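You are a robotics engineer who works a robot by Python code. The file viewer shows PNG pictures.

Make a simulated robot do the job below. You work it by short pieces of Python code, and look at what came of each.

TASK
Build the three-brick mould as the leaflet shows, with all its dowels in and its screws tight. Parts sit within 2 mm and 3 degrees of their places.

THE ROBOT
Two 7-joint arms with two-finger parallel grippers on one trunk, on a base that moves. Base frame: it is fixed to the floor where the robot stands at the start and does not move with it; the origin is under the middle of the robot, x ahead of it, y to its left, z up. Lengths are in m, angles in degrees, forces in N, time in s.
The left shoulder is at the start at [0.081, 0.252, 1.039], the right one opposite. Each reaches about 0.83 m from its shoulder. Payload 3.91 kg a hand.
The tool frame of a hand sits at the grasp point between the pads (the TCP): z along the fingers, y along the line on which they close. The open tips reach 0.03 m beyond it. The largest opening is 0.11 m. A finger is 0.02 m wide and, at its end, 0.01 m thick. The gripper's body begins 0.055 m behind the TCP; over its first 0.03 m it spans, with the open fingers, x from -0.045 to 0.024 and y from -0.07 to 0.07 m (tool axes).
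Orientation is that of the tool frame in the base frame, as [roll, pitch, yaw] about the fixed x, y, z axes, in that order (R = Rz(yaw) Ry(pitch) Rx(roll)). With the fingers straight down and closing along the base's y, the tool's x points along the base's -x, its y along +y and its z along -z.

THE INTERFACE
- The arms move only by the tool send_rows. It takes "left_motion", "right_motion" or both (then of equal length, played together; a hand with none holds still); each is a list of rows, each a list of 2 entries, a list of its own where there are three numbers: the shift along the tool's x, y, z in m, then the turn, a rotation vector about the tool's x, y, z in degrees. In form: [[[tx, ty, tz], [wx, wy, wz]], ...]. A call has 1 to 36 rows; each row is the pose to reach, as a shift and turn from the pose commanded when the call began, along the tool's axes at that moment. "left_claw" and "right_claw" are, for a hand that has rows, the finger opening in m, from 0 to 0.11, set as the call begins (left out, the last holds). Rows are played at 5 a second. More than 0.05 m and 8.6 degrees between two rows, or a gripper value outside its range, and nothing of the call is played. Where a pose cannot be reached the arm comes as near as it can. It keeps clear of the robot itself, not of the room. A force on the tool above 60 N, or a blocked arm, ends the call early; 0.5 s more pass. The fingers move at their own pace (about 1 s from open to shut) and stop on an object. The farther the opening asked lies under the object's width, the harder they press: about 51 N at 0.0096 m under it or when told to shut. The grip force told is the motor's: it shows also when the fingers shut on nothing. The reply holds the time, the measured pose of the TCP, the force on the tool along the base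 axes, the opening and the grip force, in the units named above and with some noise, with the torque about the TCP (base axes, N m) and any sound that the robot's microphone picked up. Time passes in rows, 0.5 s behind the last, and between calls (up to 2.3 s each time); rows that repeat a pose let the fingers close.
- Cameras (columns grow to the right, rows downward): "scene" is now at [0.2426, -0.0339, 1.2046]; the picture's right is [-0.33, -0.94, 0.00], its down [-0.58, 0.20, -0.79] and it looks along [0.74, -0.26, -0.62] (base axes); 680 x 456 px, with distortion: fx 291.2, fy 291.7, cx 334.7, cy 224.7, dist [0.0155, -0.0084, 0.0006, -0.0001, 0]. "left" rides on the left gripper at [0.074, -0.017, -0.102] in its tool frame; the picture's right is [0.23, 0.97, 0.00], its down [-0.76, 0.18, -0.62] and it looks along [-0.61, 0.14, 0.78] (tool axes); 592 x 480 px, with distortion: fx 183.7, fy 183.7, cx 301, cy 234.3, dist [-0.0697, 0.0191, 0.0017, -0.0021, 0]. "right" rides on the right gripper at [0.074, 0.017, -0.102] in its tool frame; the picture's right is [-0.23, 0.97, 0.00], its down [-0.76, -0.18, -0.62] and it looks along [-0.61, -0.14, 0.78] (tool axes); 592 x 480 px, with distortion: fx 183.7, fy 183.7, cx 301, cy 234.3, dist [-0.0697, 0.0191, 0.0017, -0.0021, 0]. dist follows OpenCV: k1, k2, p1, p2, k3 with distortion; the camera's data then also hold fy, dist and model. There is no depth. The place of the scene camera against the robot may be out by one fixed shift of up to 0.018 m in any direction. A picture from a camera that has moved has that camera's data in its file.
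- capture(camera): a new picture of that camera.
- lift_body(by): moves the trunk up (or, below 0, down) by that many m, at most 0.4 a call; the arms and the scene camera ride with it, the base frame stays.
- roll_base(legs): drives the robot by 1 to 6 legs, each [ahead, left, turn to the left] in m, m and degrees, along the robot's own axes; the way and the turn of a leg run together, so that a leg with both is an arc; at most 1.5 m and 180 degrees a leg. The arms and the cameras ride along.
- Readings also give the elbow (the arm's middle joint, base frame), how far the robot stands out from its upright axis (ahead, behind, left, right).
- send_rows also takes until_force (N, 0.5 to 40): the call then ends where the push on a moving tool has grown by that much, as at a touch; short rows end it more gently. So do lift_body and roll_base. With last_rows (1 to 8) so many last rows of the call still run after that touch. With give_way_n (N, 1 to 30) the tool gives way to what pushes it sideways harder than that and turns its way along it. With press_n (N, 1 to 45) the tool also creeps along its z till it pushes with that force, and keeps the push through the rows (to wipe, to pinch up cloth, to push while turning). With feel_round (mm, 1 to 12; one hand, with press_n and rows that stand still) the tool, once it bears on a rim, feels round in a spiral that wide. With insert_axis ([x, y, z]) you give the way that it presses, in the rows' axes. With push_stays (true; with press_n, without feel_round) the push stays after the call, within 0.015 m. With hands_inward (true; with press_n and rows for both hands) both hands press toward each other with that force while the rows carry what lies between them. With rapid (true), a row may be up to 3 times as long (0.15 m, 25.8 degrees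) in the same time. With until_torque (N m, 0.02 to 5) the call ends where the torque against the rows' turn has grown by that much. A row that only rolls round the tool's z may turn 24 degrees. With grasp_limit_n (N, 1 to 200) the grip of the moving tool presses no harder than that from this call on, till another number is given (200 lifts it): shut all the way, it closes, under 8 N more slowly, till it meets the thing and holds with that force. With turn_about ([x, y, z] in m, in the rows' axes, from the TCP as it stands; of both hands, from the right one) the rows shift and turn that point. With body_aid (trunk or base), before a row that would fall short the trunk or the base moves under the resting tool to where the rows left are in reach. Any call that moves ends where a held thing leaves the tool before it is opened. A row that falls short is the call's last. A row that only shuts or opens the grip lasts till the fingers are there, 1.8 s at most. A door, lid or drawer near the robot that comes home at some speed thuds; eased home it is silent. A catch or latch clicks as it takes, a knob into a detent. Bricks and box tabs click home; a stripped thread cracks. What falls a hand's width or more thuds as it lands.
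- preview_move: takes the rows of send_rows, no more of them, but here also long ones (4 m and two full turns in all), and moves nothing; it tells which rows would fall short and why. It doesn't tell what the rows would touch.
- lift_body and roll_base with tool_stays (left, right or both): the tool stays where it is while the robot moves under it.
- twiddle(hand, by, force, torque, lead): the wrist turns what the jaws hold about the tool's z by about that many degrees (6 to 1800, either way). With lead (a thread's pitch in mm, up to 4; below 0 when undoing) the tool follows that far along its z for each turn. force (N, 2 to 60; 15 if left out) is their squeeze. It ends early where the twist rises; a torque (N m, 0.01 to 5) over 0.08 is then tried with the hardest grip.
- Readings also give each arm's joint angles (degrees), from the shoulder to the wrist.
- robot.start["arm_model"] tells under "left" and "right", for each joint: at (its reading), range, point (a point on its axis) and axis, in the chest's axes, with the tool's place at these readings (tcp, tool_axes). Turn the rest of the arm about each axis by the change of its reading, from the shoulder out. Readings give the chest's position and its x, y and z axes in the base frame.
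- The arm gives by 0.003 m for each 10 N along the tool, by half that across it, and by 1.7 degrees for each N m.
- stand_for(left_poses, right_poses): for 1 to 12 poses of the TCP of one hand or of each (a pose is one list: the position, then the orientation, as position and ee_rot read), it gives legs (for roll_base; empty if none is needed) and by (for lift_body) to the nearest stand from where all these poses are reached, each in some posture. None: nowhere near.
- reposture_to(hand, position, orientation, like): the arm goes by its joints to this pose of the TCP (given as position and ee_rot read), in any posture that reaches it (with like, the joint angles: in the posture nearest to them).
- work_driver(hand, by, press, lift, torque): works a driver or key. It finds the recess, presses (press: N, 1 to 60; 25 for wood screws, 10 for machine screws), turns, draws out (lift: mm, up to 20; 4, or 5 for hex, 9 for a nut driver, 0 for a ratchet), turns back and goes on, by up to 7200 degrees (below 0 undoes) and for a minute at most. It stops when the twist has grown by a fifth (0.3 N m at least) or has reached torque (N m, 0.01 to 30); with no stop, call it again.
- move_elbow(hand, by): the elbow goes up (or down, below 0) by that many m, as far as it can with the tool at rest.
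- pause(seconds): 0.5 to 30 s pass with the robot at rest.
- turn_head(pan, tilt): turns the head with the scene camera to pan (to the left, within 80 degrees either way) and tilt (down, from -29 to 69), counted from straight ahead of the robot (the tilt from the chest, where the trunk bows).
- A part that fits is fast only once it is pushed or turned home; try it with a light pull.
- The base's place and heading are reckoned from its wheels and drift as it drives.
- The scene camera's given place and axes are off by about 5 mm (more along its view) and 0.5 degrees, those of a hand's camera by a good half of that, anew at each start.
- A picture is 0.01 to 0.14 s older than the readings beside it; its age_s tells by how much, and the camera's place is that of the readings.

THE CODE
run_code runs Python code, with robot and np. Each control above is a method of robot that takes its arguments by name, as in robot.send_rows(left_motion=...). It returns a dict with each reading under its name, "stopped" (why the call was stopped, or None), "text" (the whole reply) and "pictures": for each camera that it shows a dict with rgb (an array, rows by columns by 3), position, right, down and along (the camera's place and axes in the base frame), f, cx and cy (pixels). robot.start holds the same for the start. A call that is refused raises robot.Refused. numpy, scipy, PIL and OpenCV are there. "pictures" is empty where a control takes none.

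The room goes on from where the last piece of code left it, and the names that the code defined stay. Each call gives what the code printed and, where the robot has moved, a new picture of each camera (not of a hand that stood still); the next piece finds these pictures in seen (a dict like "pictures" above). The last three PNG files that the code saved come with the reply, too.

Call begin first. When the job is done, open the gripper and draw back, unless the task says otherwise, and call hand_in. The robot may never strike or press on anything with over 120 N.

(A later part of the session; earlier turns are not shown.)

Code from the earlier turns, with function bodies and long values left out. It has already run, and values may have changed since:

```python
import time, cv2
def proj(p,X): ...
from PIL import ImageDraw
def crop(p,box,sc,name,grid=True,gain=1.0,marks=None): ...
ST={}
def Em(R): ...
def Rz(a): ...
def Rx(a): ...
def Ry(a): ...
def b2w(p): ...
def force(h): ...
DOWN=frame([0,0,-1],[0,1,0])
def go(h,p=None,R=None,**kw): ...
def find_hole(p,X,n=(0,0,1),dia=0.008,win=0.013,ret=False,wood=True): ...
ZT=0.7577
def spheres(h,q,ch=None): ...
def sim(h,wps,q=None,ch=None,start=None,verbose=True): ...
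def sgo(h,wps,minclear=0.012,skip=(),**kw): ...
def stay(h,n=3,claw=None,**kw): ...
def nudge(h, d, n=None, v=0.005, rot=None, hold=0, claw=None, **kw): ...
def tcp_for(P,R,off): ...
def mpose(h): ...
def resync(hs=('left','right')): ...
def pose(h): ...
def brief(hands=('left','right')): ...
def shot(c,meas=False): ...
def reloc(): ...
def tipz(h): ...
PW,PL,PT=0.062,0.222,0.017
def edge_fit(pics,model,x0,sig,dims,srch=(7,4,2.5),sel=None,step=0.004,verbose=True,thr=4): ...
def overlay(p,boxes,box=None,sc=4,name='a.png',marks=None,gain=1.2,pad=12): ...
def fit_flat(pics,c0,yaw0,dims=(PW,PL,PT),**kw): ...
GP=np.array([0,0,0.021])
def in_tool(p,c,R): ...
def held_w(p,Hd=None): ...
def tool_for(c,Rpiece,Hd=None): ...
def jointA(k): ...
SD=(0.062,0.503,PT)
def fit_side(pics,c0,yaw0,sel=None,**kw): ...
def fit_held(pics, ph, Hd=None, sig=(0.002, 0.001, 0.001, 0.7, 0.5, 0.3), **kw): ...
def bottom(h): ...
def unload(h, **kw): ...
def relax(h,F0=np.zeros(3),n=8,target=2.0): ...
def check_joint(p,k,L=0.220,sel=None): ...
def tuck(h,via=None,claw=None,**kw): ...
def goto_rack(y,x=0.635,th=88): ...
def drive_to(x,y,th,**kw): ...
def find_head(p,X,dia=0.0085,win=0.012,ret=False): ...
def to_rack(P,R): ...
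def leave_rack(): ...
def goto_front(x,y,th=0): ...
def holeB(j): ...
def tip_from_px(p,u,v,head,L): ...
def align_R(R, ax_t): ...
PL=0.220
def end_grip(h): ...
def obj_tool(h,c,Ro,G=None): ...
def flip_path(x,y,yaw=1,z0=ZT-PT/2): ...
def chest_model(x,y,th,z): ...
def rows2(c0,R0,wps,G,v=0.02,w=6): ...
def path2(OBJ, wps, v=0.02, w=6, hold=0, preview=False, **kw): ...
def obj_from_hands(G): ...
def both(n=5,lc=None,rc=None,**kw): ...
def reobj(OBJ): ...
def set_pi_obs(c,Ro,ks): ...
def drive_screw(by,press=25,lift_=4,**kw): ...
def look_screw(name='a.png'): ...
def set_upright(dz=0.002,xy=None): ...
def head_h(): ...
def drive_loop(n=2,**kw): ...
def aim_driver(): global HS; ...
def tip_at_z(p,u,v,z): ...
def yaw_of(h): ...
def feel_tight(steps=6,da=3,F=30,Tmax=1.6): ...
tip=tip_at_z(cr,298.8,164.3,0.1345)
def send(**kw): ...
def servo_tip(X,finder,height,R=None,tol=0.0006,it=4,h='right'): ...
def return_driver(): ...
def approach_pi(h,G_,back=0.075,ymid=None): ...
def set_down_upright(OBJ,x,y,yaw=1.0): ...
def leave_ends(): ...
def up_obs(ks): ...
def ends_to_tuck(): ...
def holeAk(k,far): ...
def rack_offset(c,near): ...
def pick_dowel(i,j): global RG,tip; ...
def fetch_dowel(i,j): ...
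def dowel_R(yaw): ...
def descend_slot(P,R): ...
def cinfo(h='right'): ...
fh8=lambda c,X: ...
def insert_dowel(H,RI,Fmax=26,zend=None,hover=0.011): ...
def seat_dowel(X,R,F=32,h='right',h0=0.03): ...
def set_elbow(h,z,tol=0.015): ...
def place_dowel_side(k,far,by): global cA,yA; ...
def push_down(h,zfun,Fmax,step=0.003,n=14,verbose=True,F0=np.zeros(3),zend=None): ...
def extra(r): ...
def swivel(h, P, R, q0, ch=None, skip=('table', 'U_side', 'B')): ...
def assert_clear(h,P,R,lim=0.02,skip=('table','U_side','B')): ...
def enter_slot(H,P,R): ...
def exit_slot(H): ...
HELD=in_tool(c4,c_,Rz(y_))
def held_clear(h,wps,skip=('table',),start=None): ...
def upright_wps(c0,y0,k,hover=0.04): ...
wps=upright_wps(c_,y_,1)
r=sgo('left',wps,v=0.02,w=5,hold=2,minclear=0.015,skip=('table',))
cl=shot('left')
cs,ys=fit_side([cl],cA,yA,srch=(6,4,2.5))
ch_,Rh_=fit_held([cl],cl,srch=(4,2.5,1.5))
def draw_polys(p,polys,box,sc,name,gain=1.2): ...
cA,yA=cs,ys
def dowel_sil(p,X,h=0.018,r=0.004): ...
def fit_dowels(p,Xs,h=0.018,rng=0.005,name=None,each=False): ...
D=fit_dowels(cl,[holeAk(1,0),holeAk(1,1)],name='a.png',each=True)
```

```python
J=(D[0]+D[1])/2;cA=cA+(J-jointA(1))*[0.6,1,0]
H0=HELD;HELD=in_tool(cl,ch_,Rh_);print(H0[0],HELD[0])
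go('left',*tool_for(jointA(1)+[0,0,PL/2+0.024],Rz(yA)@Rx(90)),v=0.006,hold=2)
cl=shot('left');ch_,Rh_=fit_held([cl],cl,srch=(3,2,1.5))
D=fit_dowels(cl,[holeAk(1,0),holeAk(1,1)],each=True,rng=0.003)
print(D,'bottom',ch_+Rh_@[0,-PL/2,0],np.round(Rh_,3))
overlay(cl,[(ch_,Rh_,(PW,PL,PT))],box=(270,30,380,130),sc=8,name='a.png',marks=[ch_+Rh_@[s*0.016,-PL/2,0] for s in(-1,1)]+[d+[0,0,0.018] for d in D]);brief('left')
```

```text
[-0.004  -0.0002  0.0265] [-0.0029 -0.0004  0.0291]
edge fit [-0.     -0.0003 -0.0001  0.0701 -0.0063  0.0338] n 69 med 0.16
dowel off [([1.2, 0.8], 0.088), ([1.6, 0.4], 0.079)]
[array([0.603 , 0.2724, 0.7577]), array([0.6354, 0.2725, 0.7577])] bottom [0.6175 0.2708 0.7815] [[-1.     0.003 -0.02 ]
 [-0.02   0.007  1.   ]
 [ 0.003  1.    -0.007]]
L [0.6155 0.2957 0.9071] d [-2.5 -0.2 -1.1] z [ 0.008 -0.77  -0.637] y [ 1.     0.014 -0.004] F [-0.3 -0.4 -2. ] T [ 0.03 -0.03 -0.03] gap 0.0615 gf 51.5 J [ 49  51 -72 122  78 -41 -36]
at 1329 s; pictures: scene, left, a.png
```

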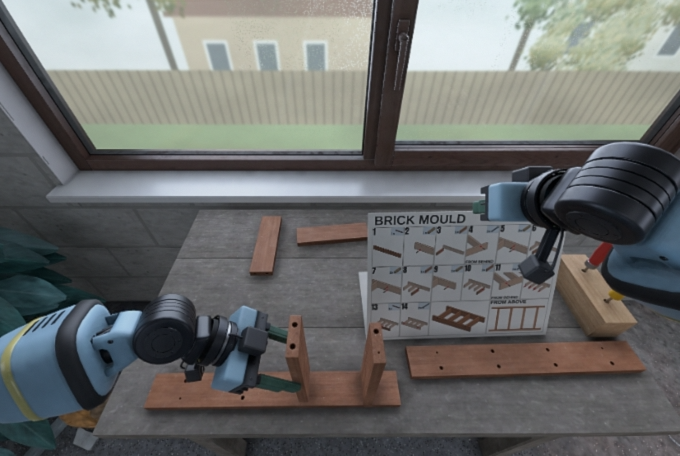

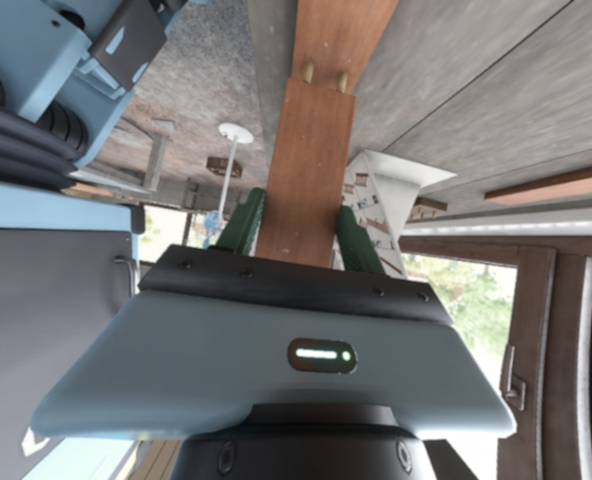

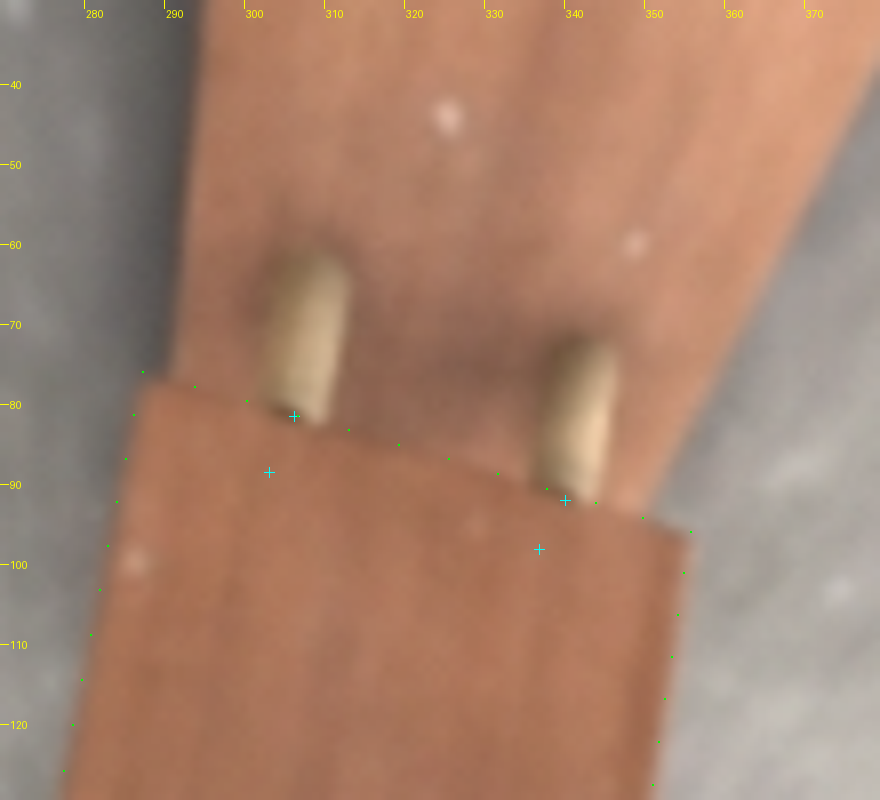

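```python
nudge('left',[0.0008,0.0013,0],n=1,hold=3)
cl=shot('left');ch_,Rh_=fit_held([cl],cl,srch=(3,2,1.5))
D=fit_dowels(cl,[holeAk(1,0),holeAk(1,1)],each=True,rng=0.003)
b=ch_+Rh_@[0,-PL/2,0];e=((D[0]+D[1])/2-[0.0004,0,0]-b)*[1,1,0];print('e',e*1000,b)
if np.linalg.norm(e)>0.0007:nudge('left',e*0.8,n=1,hold=2)
F0=force('left').copy();gapf=lambda:bottom('left')[2]-ZT
r=nudge('left',[0,0,-0.014],n=14,until_force=4);print(r['stopped'],'gap %.1f'%(gapf()*1000));brief('left')
cl=shot('left');crop(cl,(270,40,380,130),8,'a.png')
```

```text
edge fit [-0.0001 -0.0004 -0.0001  0.1638 -0.004   0.0233] n 70 med 0.17
dowel off [([0.8, 1.7], 0.085), ([1.2, 1.8], 0.079)]
e [-0.0202  1.5915 -0.    ] [0.6184 0.272  0.7815]
stopped in row 12 (left hand): the force on the tool changed by as much as was asked; the commanded pose now lies on the row's line, as far along as the tool got gap 13.3
L [0.6172 0.298  0.8971] d [0. 0. 0.] z [ 0.008 -0.776 -0.631] y [ 1.     0.014 -0.004] F [ 0.4 -1.1  0.5] T [-0.07  0.02  0.01] gap 0.0615 gf 50.6 J [ 49  51 -73 120  80 -39 -38]
at 1333 s; pictures: scene, left, a.png
```

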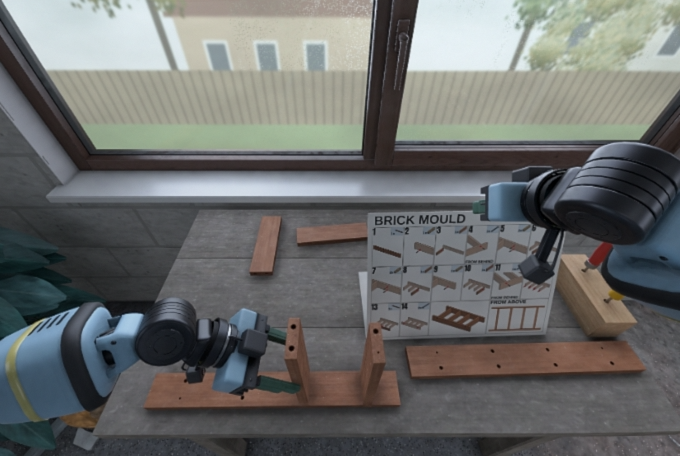

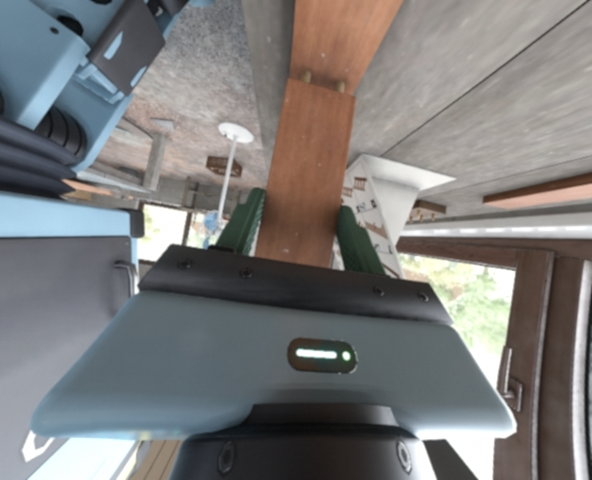

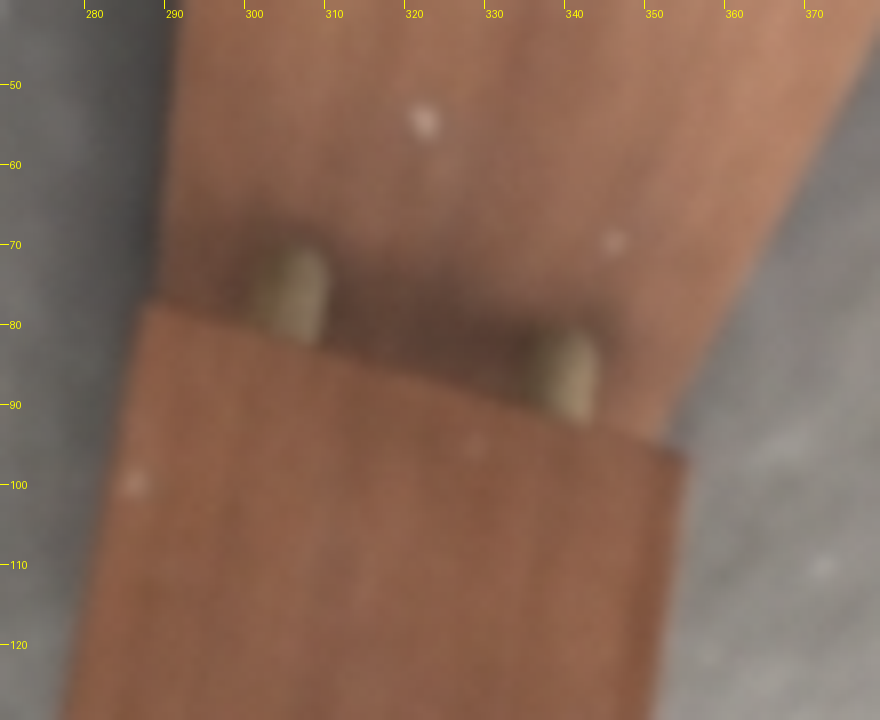

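```python
push_down('left',gapf,38,step=0.004,F0=F0);brief('left')
relax('left',F0=F0);brief('left');print('gap %.1f'%(gapf()*1000))
cl=shot('left');ch_,Rh_=fit_held([cl],cl,srch=(6,3,2),sig=(0.002,0.005,0.001,1.5,0.5,0.3));print(ch_+Rh_@[0,-PL/2,0]-jointA(1),np.round(Rh_,3))
crop(cl,(270,40,380,130),8,'a.png')
```

```text
12.3@8N 11.3@17N 11.0@21N 7.8@27N 6.5@32N 6.4@34N 6.6@36N lat [-3.  3.]
L [0.6177 0.2966 0.8895] d [ 2.  -1.5 16.5] z [ 0.013 -0.795 -0.606] y [1.    0.015 0.001] F [-2.9  2.7 34.7] T [-0.77  0.17  0.19] gap 0.0615 gf 50.6 J [ 48  51 -73 118  82 -37 -43]
L [0.6161 0.2969 0.8899] d [0. 0. 0.] z [ 0.013 -0.777 -0.629] y [1.    0.014 0.003] F [ 1.  -1.   0.5] T [-0.31 -0.12  0.17] gap 0.0615 gf 51.0 J [ 48  51 -73 120  79 -39 -40]
gap 6.2
edge fit [ 0.     -0.0001  0.0001  0.1587  0.0817  0.0606] n 71 med 0.13
[-0.0012 -0.0013  0.006 ] [[-1.    -0.004 -0.022]
 [-0.022  0.019  1.   ]
 [-0.004  1.    -0.019]]
at 1343 s; pictures: scene, left, a.png
```

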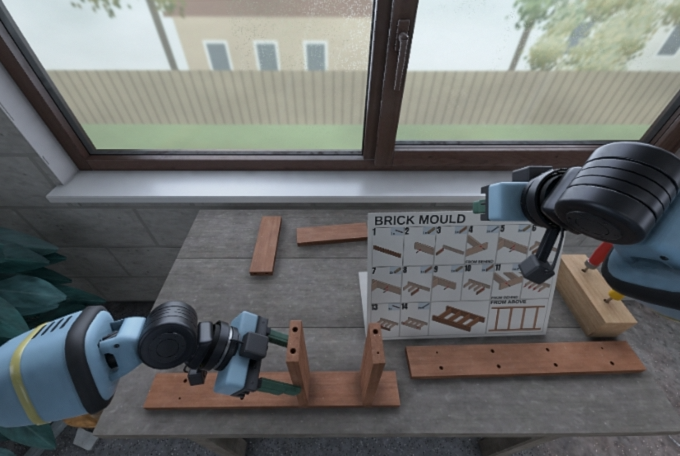

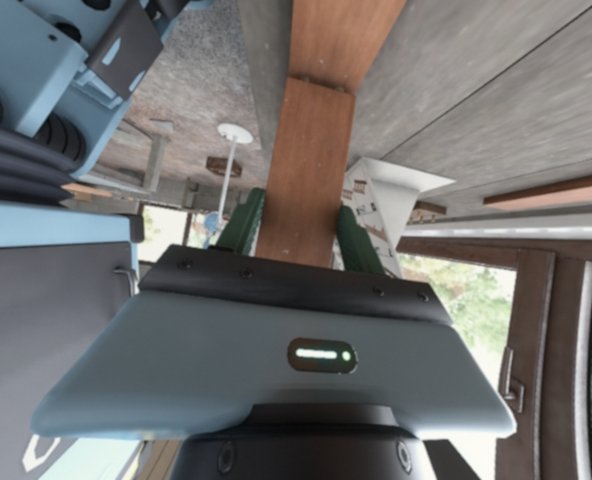

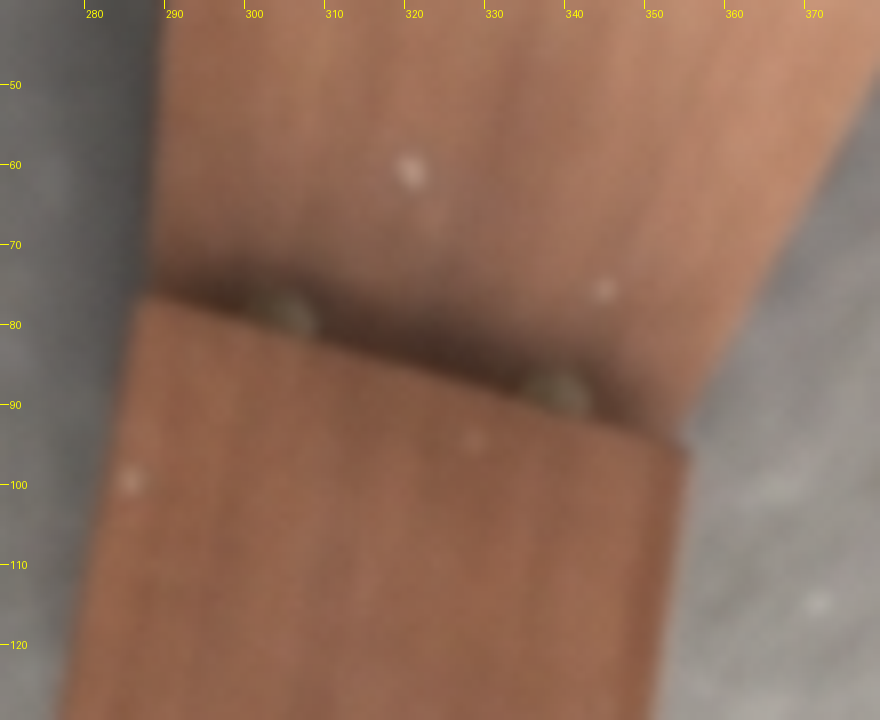

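```python
stay('left',5,claw=0.085)
p0,R0=pose('left');go('left',p0-R0[:,2]*0.06,R0,v=0.015)
up_obs([0,1])
J=jointA(1);TOPP=J+[0,0,PL+0.006]
for yaw,tilt in((-90,0),(-90,-10),(-60,0),(-45,0),(0,0),(-90,-20)):
    Rt=Rz(yaw)@Ry(tilt)@DOWN;p1=pose('left')[0]
    w=[([p1[0],p1[1]+0.01,1.04],Rz(-90)@Ry(-35)@DOWN),(tcp_for(TOPP+[0,0,0.02],Rt,[0,0,0.03]),Rt)]
    print(yaw,tilt,end=' ');sim('left',w)
```

```text
-90 0 sim left err 0.0001 margin 8 clear (0.087, 'U_1', 'body') q [  87.   23.  -80.  124.   81. -101.    8.]
-90 -10 sim left err 0.0000 margin 8 clear (0.087, 'U_1', 'body') q [ 83.  30. -77. 128.  79. -93.   4.]
-60 0 sim left err 0.0000 margin 7 clear (0.087, 'U_1', 'body') q [  85.   23.  -79.  124.   80. -102.   38.]
-45 0 sim left err 0.0000 margin 7 clear (0.087, 'U_1', 'body') q [  84.   23.  -78.  124.   80. -103.   53.]
0 0 sim left err 0.0000 margin 5 clear (0.087, 'U_1', 'body') q [  80.   22.  -73.  124.   78. -108.   97.]
-90 -20 sim left err 0.0000 margin 8 clear (0.087, 'U_1', 'body') q [ 79.  37. -73. 131.  78. -84.  -0.]
at 1346 s; pictures: scene, left
```

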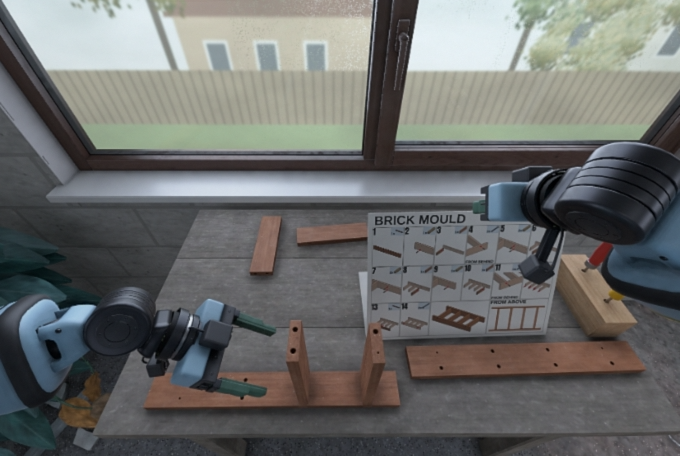

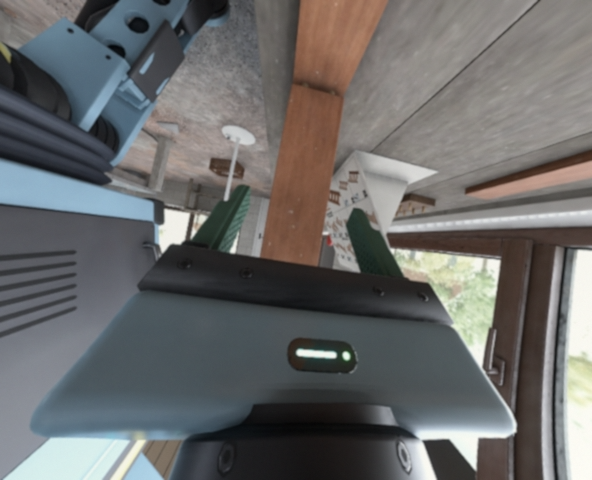

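```python
Rt=Rz(-90)@DOWN;p1=pose('left')[0];TT=np.array([0,0,0.03])
sgo('left',[([p1[0],p1[1]+0.01,1.04],Rz(-90)@Ry(-35)@DOWN),(tcp_for(TOPP+[0,0,0.025],Rt,TT),Rt)],hold=1)
cl=shot('left')
fs=[find_hole(cl,TOPP+Rz(yA)@[s*0.016,0,0],wood=False,win=0.009) for s in(-1,1)];print([None if f is None else f['P'] for f in fs],TOPP)
crop(cl,(220,120,380,260),5,'a.png',marks=proj(cl,[TOPP+Rz(yA)@[s*0.016,0,0] for s in(-1,1)]));brief('left')
```

```text
[array([0.6325, 0.2729, 0.9837]), array([0.6002, 0.2722, 0.9837])] [0.6178 0.2718 0.9837]
L [0.6177 0.2729 1.0393] d [-0.1  0.6  0.4] z [ 0.002  0.002 -1.   ] y [1.    0.003 0.002] F [-0.2  1.   0.4] T [0.07 0.02 0.01] gap 0.0845 gf 0.0 J [ 89  24 -82 124  83 -99   8]
at 1348 s; pictures: scene, left, a.png
```

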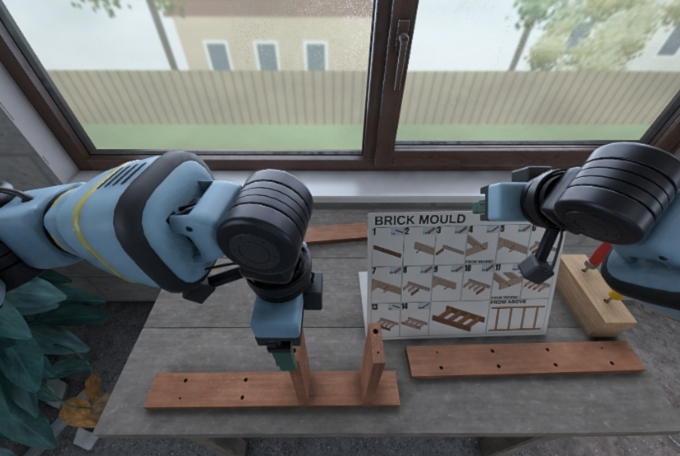

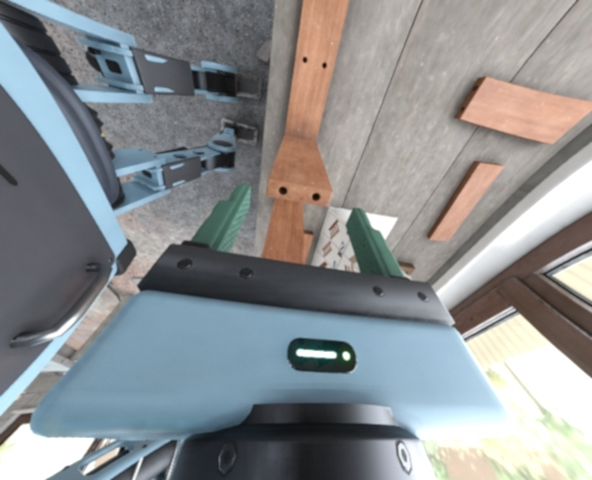

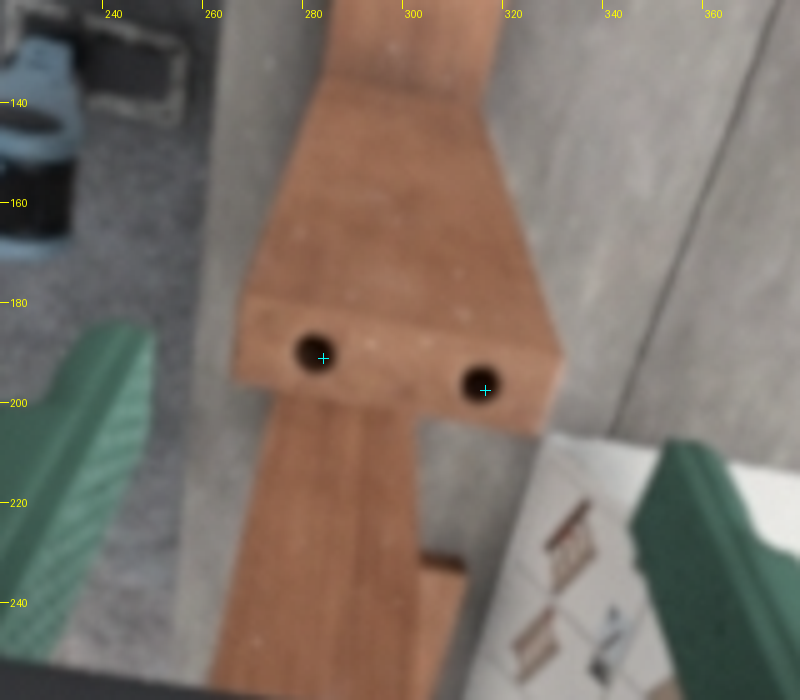

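```python
TC=(fs[0]['P']+fs[1]['P'])/2
go('left',tcp_for(TC+[0,0,0.012],Rt,TT),Rt,claw=0.0,hold=5)
F0=force('left').copy();gz=lambda:tipz('left')-ZT-PL
r=nudge('left',[0,0,-0.018],n=12,until_force=4);print(r['stopped'],'gap %.1f'%(gz()*1000))
push_down('left',gz,55,step=0.005,F0=F0,n=16);brief('left')
relax('left',F0=F0);print('gap %.1f'%(gz()*1000));brief('left')
```

```text
stopped in row 9 (left hand): the force on the tool changed by as much as was asked; the commanded pose now lies on the row's line, as far along as the tool got gap 8.4
8.3@13N 8.3@25N 7.8@36N 5.9@45N 4.8@50N 4.5@53N 4.1@55N lat [-1.  1.]
L [0.6165 0.2716 1.0118] d [ 2.3 -2.2 23. ] z [ 0.003 -0.005 -1.   ] y [ 1.    -0.005  0.003] F [-0.1  0.9 54.9] T [0.34 0.14 0.07] gap 0.0 gf 37.9 J [ 86  24 -84 124  78 -97   7]
gap 4.4
L [0.6166 0.2743 1.0121] d [0. 0. 0.] z [-0.    -0.003 -1.   ] y [ 1.    -0.005 -0.   ] F [0.  0.5 1.7] T [-0.    0.03  0.01] gap 0.0 gf 38.4 J [ 86  24 -84 124  79 -97   7]
at 1363 s; pictures: scene, left
```

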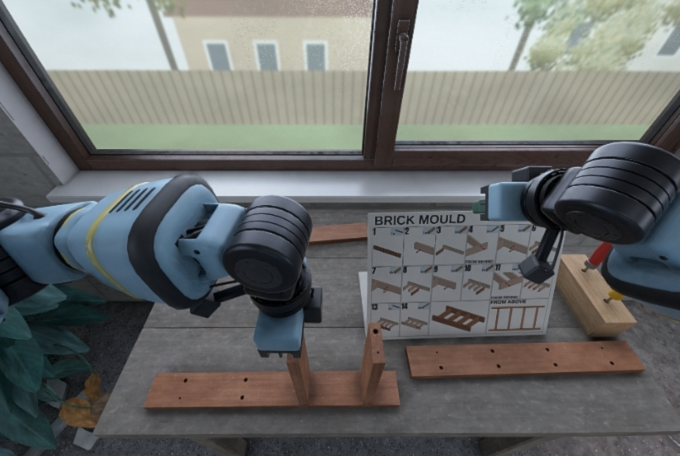

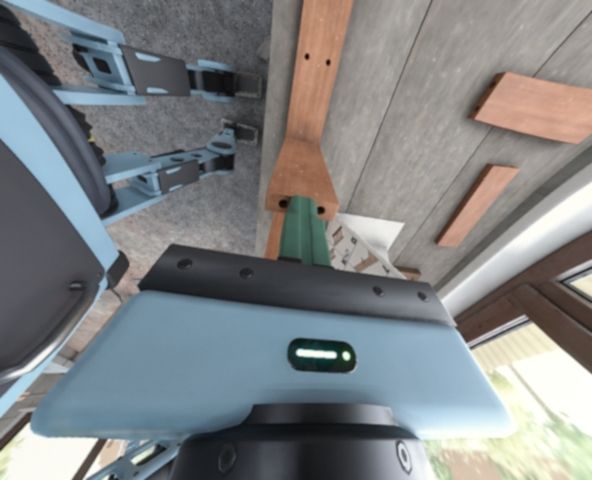

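```python
def touch_top(h,X,R,up=0.012,dn=0.010):
    go(h,tcp_for(X+[0,0,up],R,TT),R,hold=2)
    r=nudge(h,[0,0,-up-dn],n=int((up+dn)/0.0015),until_force=4)
    zs=[]
    for i in range(3):stay(h,1);zs.append(tipz(h))
    F=force(h)[2];nudge(h,[0,0,up+0.005],v=0.008);return np.mean(zs),F
nudge('left',[0,0,0.02])
T0=jointA(0)+[0,0,PL]
z0=touch_top('left',T0+[0,0,0.006],Rt,0.014,0.012);z1=touch_top('left',TC,Rt,0.014,0.012)
print((z0[0]-ZT-PL)*1000,z0[1],(z1[0]-ZT-PL)*1000,z1[1])
```

```text
-0.8997715374111925 0.29999999999999993 4.000776770325815 -0.29999999999999993
at 1379 s; pictures: scene, left
```

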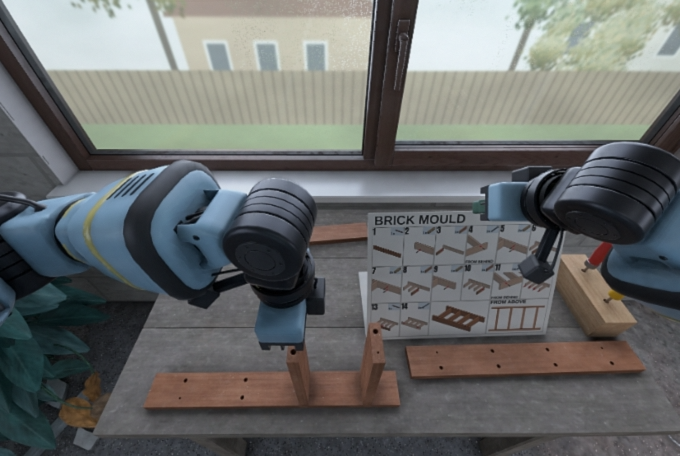

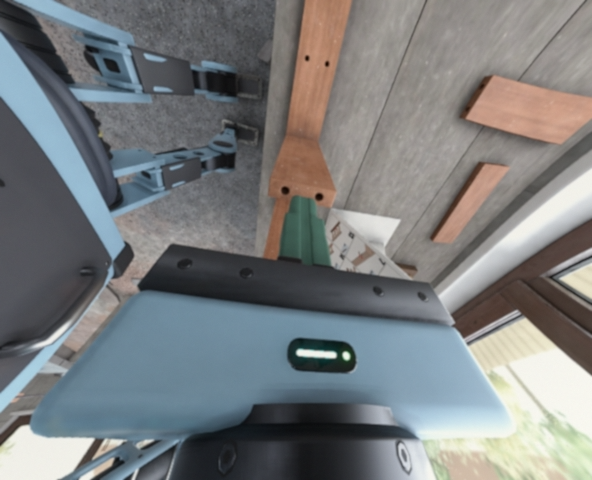

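```python
RL=Rz(yA-270)@Ry(-50)@DOWN
def grip_pose(k,z=0.89):
    J=jointA(k);return tcp_for([J[0],J[1]+0.0065,z-0.012],RL,GP),RL
pgL,_=grip_pose(1);print(pgL)
p1=pose('left')[0]
wl=[([p1[0],p1[1]+0.08,1.05],Rz(-90)@Ry(-35)@DOWN),(pgL-RL[:,2]*0.07,RL),(pgL,RL)]
qL,_,_=sim('left',wl)
def arms_clear(qL,qR):
    A=spheres('left',qL);B=spheres('right',qR)
    return min((round(float(np.linalg.norm(a[0]-b[0])-a[1]-b[1]),3),a[2],b[2]) for a in A for b in B)
for yaw in(90,60,45,0):
    Rr=Rz(yaw)@DOWN;w=[([0.66,0.10,1.10],Rz(yaw/2)@Ry(-20)@DOWN),(tcp_for(TC+[0,0,0.01],Rr,TT),Rr)]
    qR,_,_=sim('right',w);print(yaw,arms_clear(qL,qR))
```

```text
[0.6175 0.2944 0.8915]
sim left err 0.0001 margin 8 clear (0.036, 'U_1', 'body') q [ 49.  50. -73. 120.  78. -40. -38.]
sim right err 0.0000 margin 3 clear (0.079, 'U_1', 'body') q [  76.    2.  -73.  108.   70. -111.    9.]
90 (0.093, 'wrist', 'body')
sim right err 0.0000 margin 1 clear (0.079, 'U_1', 'body') q [  75.    2.  -72.  108.   68. -113.   38.]
60 (0.082, 'fore', 'body')
sim right err 0.0000 margin 1 clear (0.079, 'U_1', 'body') q [  75.    2.  -72.  108.   69. -113.   53.]
45 (0.073, 'fore', 'body')
sim right err 0.0000 margin 1 clear (0.079, 'U_1', 'body') q [  77.    3.  -74.  108.   70. -110.   99.]
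0 (0.063, 'fore', 'body')
at 1379 s; pictures: none, as the robot has not moved
```

```python
sgo('left',wl[:2],claw=0.085,hold=1)
r=go('left',pgL,RL,v=0.008,until_force=5,hold=1);print(r['stopped'])
cl=shot('left');ch_,Rh_=fit_held([cl],cl,Hd=in_tool(cl,jointA(1)+[0,0,PL/2+0.0045],Rz(yA)@Rx(90)),srch=(4,2.5,1.5));print(ch_-jointA(1))
e=(ch_-(mpose('left')[0]))@RL[:,1];print('lateral',e);nudge('left',RL[:,1]*e,n=1,hold=1)
stay('left',6,claw=0.04);brief('left')
Rr=Rz(90)@DOWN
sgo('right',[([0.66,0.08,1.10],Rz(45)@Ry(-25)@DOWN)]);set_elbow('right',1.24)
sgo('right',[(tcp_for(TC+[0,0,0.02],Rr,TT),Rr)],hold=2);brief('right');print(b2w(ST['right_elbow']))
cr=shot('right');fs=[find_hole(cr,TC+Rz(yA)@[s*0.016,0,-0.002],wood=False,win=0.009) for s in(-1,1)];print([None if f is None else f['P'] for f in fs])
```

```text
None
edge fit [ 0.0003 -0.0015  0.0018  0.2041  0.0603  0.0981] n 90 med 0.12
[-0.0003  0.0018  0.113 ]
lateral -0.0009504607723896338
L [0.6179 0.2945 0.8922] d [1.1 0.2 0.6] z [ 0.014 -0.766 -0.643] y [1.    0.016 0.002] F [-1.   0.9 -0.4] T [0.   0.02 0.01] gap 0.0615 gf 51.3 J [ 48  50 -73 120  77 -40 -37]
R [0.6157 0.2725 1.0313] d [-0.4  0.  -1.4] z [ 0.    -0.003 -1.   ] y [-1.    -0.001 -0.   ] F [ 0.  -0.3  0.1] T [-0.   -0.04  0.  ] gap 0.03 gf 0.1 J [ 99   5 -92 109  87 -89  14]
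[ 0.6612 -0.0329  1.2277]
[None, None]
at 1392 s; pictures: scene, right, left
```

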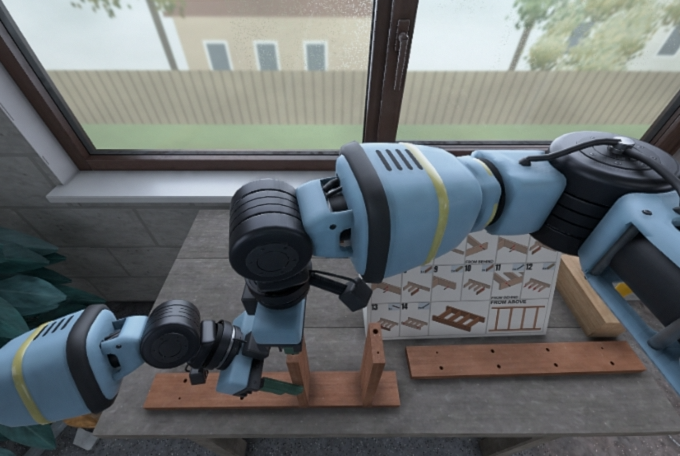

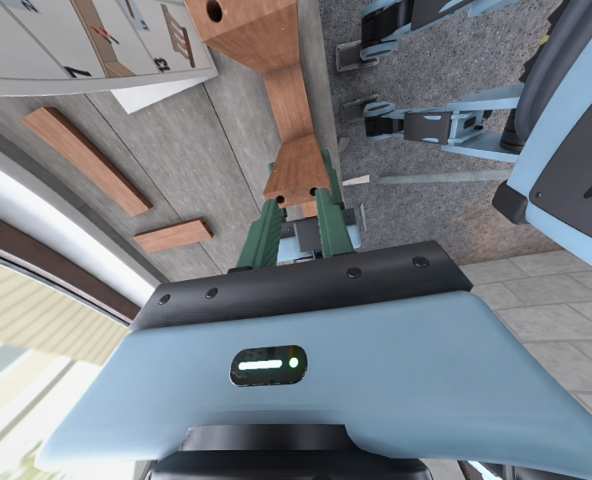

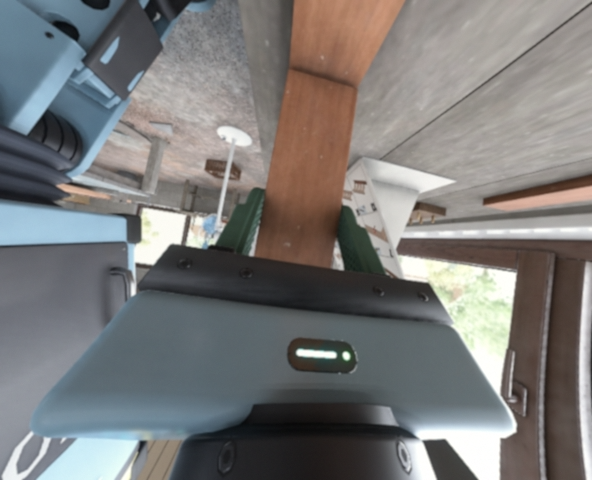

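```python
def nudge2(dl,dr,n=2,hold=2,**kw):
    a={}
    for h,d in(('left',dl),('right',dr)):
        R0=pose(h)[1];rows=[[(R0.T@np.array(d,float)*i/n).tolist(),[0,0,0]] for i in range(1,n+1)];a[h+'_motion']=rows+[rows[-1]]*hold
    return send(**a,**kw)
def push_two(zfun,FL,FR,step=0.005,n=16,F0=None,zend=None):
    F0=F0 or {h:np.zeros(3) for h in('left','right')};log=[]
    for i in range(n):
        d={}
        for h,Fm in(('left',FL),('right',FR)):
            F=force(h)-F0[h];d[h]=np.array([0,0,-np.clip((Fm-F[2])*0.00042,0,step)])+(np.r_[F[:2],0]*0.00012 if i else 0)
        r=nudge2(d['left'],d['right']);fl,fr=force('left')-F0['left'],force('right')-F0['right'];log.append('%s@%.0f+%.0f'%(np.round(np.array(zfun())*1000,1),fl[2],fr[2]))
        if r['stopped'] or (fl[2]>FL-2.5 and fr[2]>FR-2.5) or (zend is not None and np.max(zfun())<zend):break
    print(' '.join(log),'lat',np.round(fl[:2]),np.round(fr[:2]),r['stopped'])
def relax2(n=8):
    for i in range(n):
        d={}
        for h in('left','right'):
            F=force(h);x=F*np.array([0.00015,0.00015,0.00038]) if np.linalg.norm(F)>3.5 else np.zeros(3);d[h]=x*min(1,0.008/max(1e-9,np.linalg.norm(x)))
        if not any(np.any(x) for x in d.values()):break
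        nudge2(d['left'],d['right'],n=3)
    resync()
stay('right',5,claw=0.0)
gzr=lambda:tipz('right')-ZT-PL
r=nudge('right',[0,0,-0.028],n=18,until_force=4);print(r['stopped'],'gap %.1f'%(gzr()*1000))
push_two(gzr,35,52);brief()
relax2();print('gap %.1f'%(gzr()*1000));brief()
cl=shot('left');crop(cl,(270,40,380,130),8,'a.png')
```

```text
stopped in row 17 (right hand): the force on the tool changed by as much as was asked; the commanded pose now lies on the row's line, as far along as the tool got gap 4.3
4.2@14+13 4.2@24+26 3.7@30+32 0.4@27+41 -0.8@31+44 -0.9@35+53 lat [-1.  4.] [ 2. -3.] None
L [0.6167 0.2947 0.8873] d [ 0.6 -1.9 17. ] z [ 0.017 -0.788 -0.616] y [1.    0.017 0.005] F [-1.4  3.8 34.8] T [-0.6   0.33 -0.04] gap 0.0615 gf 50.9 J [ 47  50 -72 118  80 -38 -42]
R [0.6134 0.2712 1.0068] d [-1.4 -0.2 22.6] z [ 0.007  0.004 -1.   ] y [-1.    -0.001 -0.007] F [ 1.6 -2.6 53.3] T [-0.23  0.16  0.06] gap 0.0 gf 38.7 J [ 96   5 -94 108  84 -87  14]
  (resync left 5.0 mm)
gap -0.5
L [0.6169 0.2943 0.8879] d [0. 0. 0.] z [ 0.02  -0.774 -0.633] y [1.    0.023 0.004] F [ 1.6 -2.6  1.5] T [-0.35 -0.07  0.2 ] gap 0.0615 gf 50.9 J [ 47  50 -72 119  77 -39 -38]
R [0.6161 0.271  1.0072] d [0. 0. 0.] z [ 0.    -0.003 -1.   ] y [-1.    -0.001  0.   ] F [ 0.1 -0.2  1.6] T [ 0.01  0.03 -0.02] gap 0.0 gf 39.1 J [ 96   5 -94 109  84 -88  14]
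at 1409 s; pictures: scene, right, left, a.png
```

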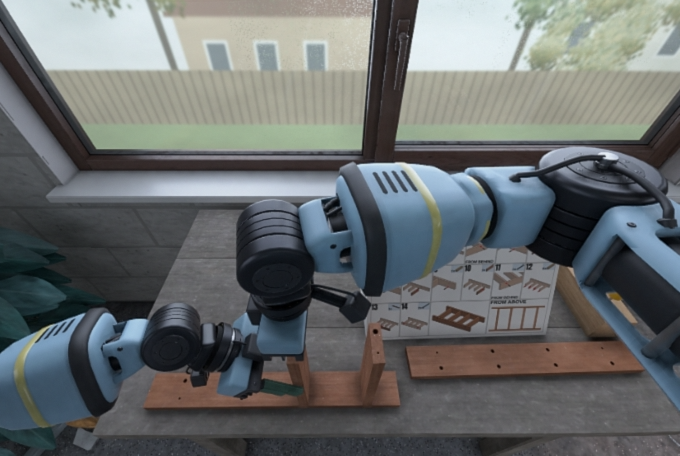

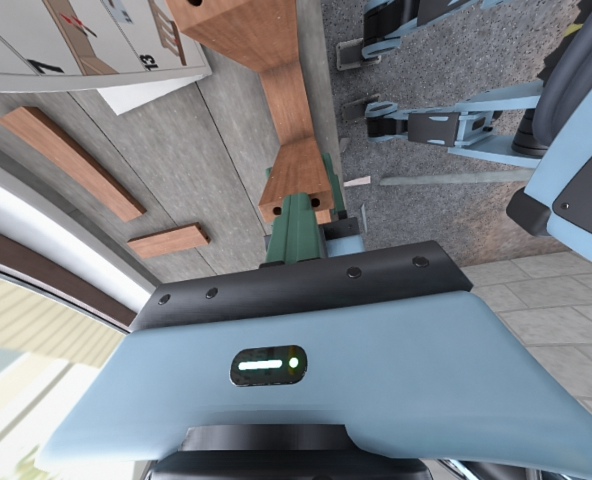

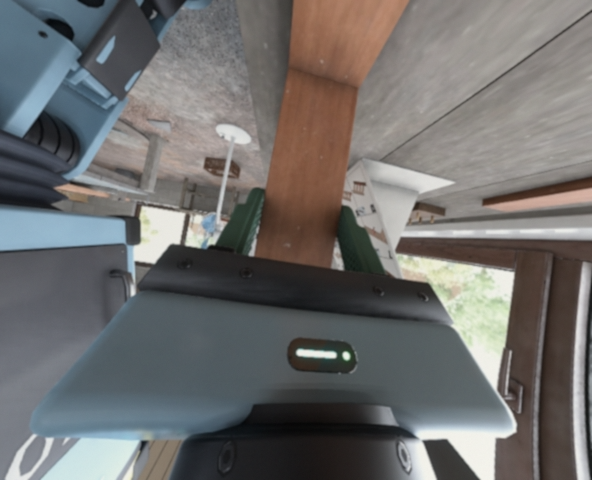

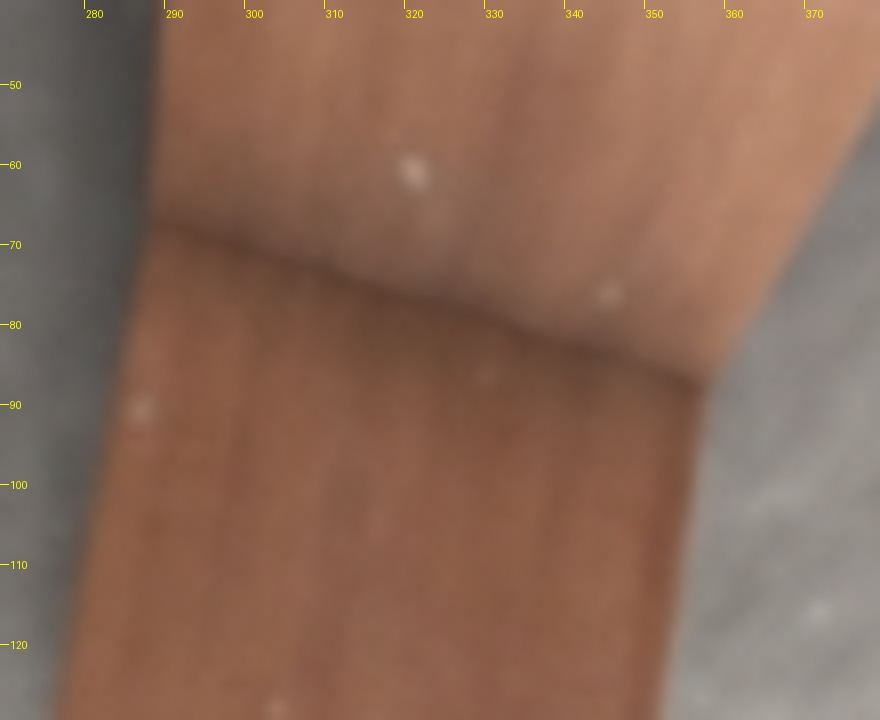

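```python
nudge('right',[0,0,0.03],v=0.01)
stay('left',5,claw=0.085)
p0,R0=pose('left');go('left',p0-R0[:,2]*0.07,R0,v=0.015)
cl=shot('left');bx=check_joint(cl,1);overlay(cl,bx,name='a.png')
tuck('right',via=[([0.64,0.20,1.10],Rz(70)@Ry(-15)@DOWN),([0.72,0.05,1.12],Rz(30)@Ry(-35)@DOWN)],claw=0.03)
p1=pose('left')[0];tuck('left',via=[([p1[0]+0.02,p1[1]+0.04,1.06],Rz(-70)@Ry(-45)@DOWN)],claw=0.085)
brief();print(cA,yA)
```

```text
side [0.6163 0.3338 0.7577] 179.36 piece d [ 0.62  1.41 -0.09] rot [-0.13  0.2  -0.13]
L [0.7748 0.4781 1.1081] d [-0.9 -1.4 -1.1] z [ 0.701  0.014 -0.713] y [-0.016  1.     0.004] F [-0.9 -0.   0.7] T [-0.    0.01  0.03] gap 0.0848 gf 0.0 J [ 70  57 -54 131  42 -88  62]
R [ 0.7816 -0.0389  1.1067] d [ 0.5  0.1 -0.5] z [ 0.708  0.01  -0.706] y [-0.01   1.     0.004] F [-0.1 -0.   0. ] T [ 0.03 -0.01  0.01] gap 0.0302 gf 0.0 J [ 57  51 -38 132  38 -94  54]
[0.6168 0.3338 0.7577] 180.9230451722953
at 1422 s; pictures: scene, right, left, a.png
```

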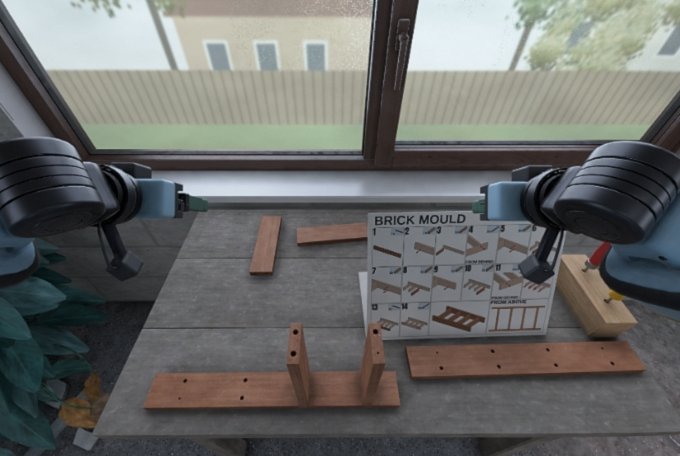

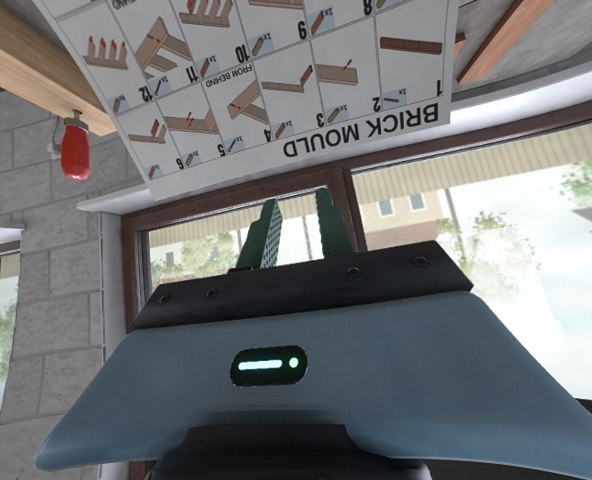

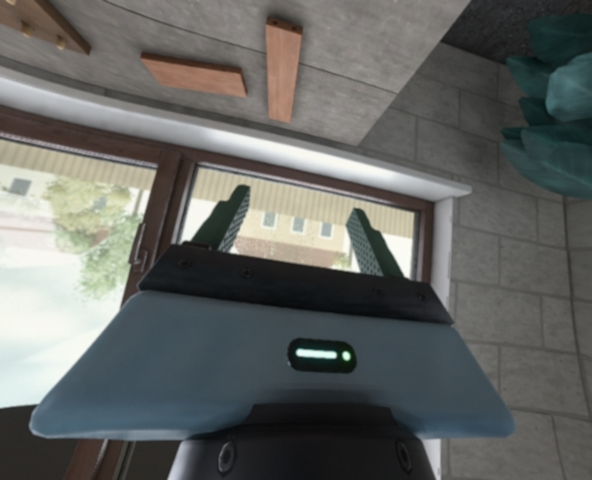

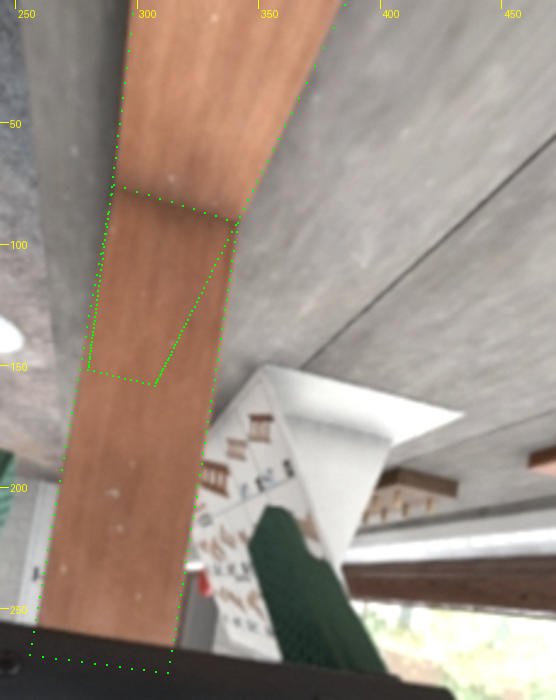

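```python
p=reloc();cs,ys=fit_side([p],cA,yA,srch=(3,2,1.5));print(cA,yA)
up_obs([0,1])
drive_to(0.25,0.10,0)
fetch_dowel(1,1)
```

```text
reloc shift [0.3 0.1] rot -0.02 inl 18 / 19 med 0.16
edge fit [  0.6151   0.3336 181.4234] n 321 med 0.12
[0.6168 0.3338 0.7577] 180.9230451722953
reloc shift [-5.1  7. ] rot 0.61 inl 27 / 27 med 0.20
reloc shift [-0.7  0.9] rot 0.12 inl 28 / 28 med 0.12
at [ 0.6321 -0.7671 88.3016]
rack off [[0.1, 0.7], [0.3, 0.5], [0.5, 1.3]]
rack off [[0.9, 1.8], [1.3, 1.6], [1.1, 2.5]]
gap 0.006 F [-2.  -0.9  0. ] tip [ 0.0071 -0.001   0.0443]
at 1446 s; pictures: scene, right, left, a.png
```

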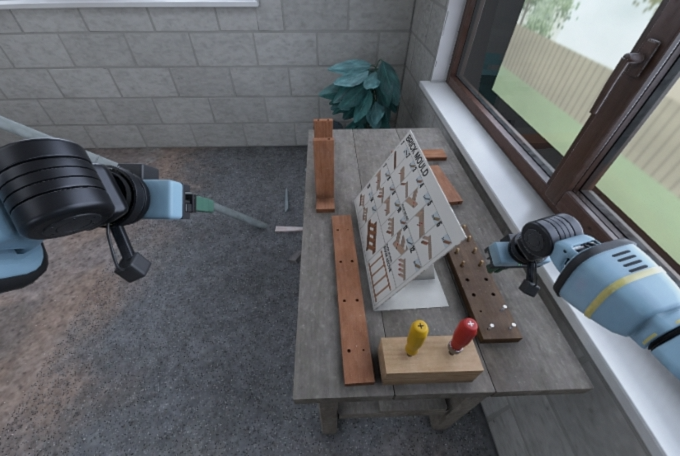

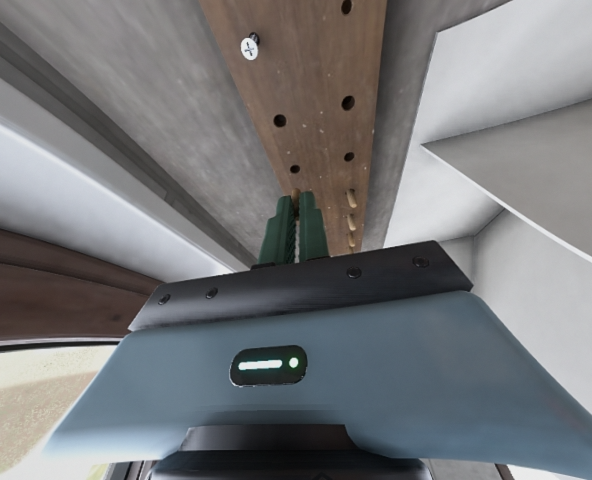

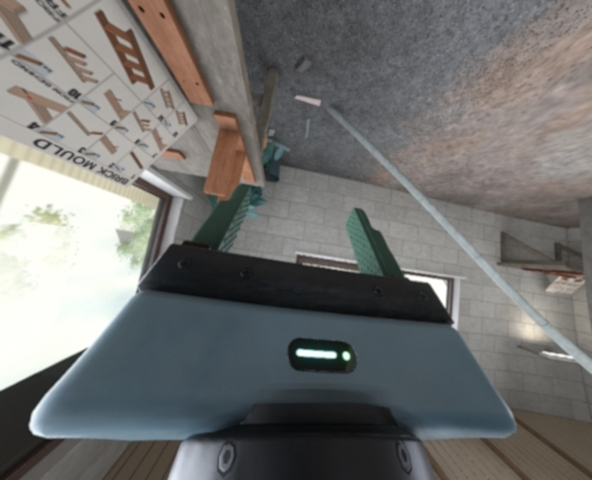

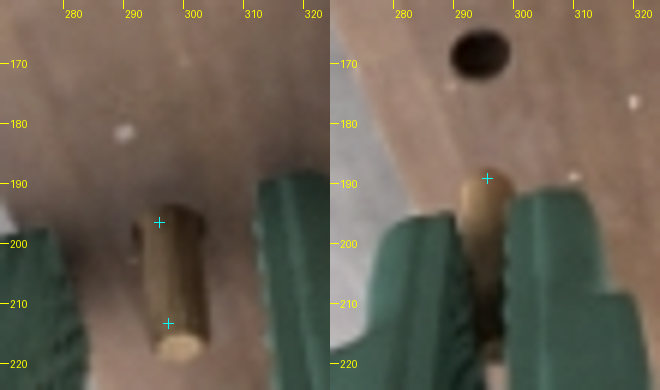

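```python
def held_dowel_sil(c,tp):
    a=np.linspace(0,2*np.pi,32);C=np.c_[np.cos(a),np.sin(a),0*a]@RG
    ax=RG.T@[0,0,1.]
    P=np.vstack([tp+C*0.0028,tp+C*0.004+ax*0.0015,tp+C*0.004+ax*0.03]);uv=proj(c,c['tp']+P@c['tR'].T).astype(np.float32);return cv2.convexHull(uv)[:,0]
go('right',pose('right')[0]+[0,0,0.03],pose('right')[1],hold=1)
c1=shot('right');draw_polys(c1,[held_dowel_sil(c1,tip)],(280,175,315,225),14,'a.png',gain=1.4);print(RG.T@[0,0,1.],RG.T@[0,1,0.])
```

```text
[-0.3355  0.0049 -0.942 ] [-0.9421 -0.0053  0.3354]
at 1447 s; pictures: scene, right, a.png
```

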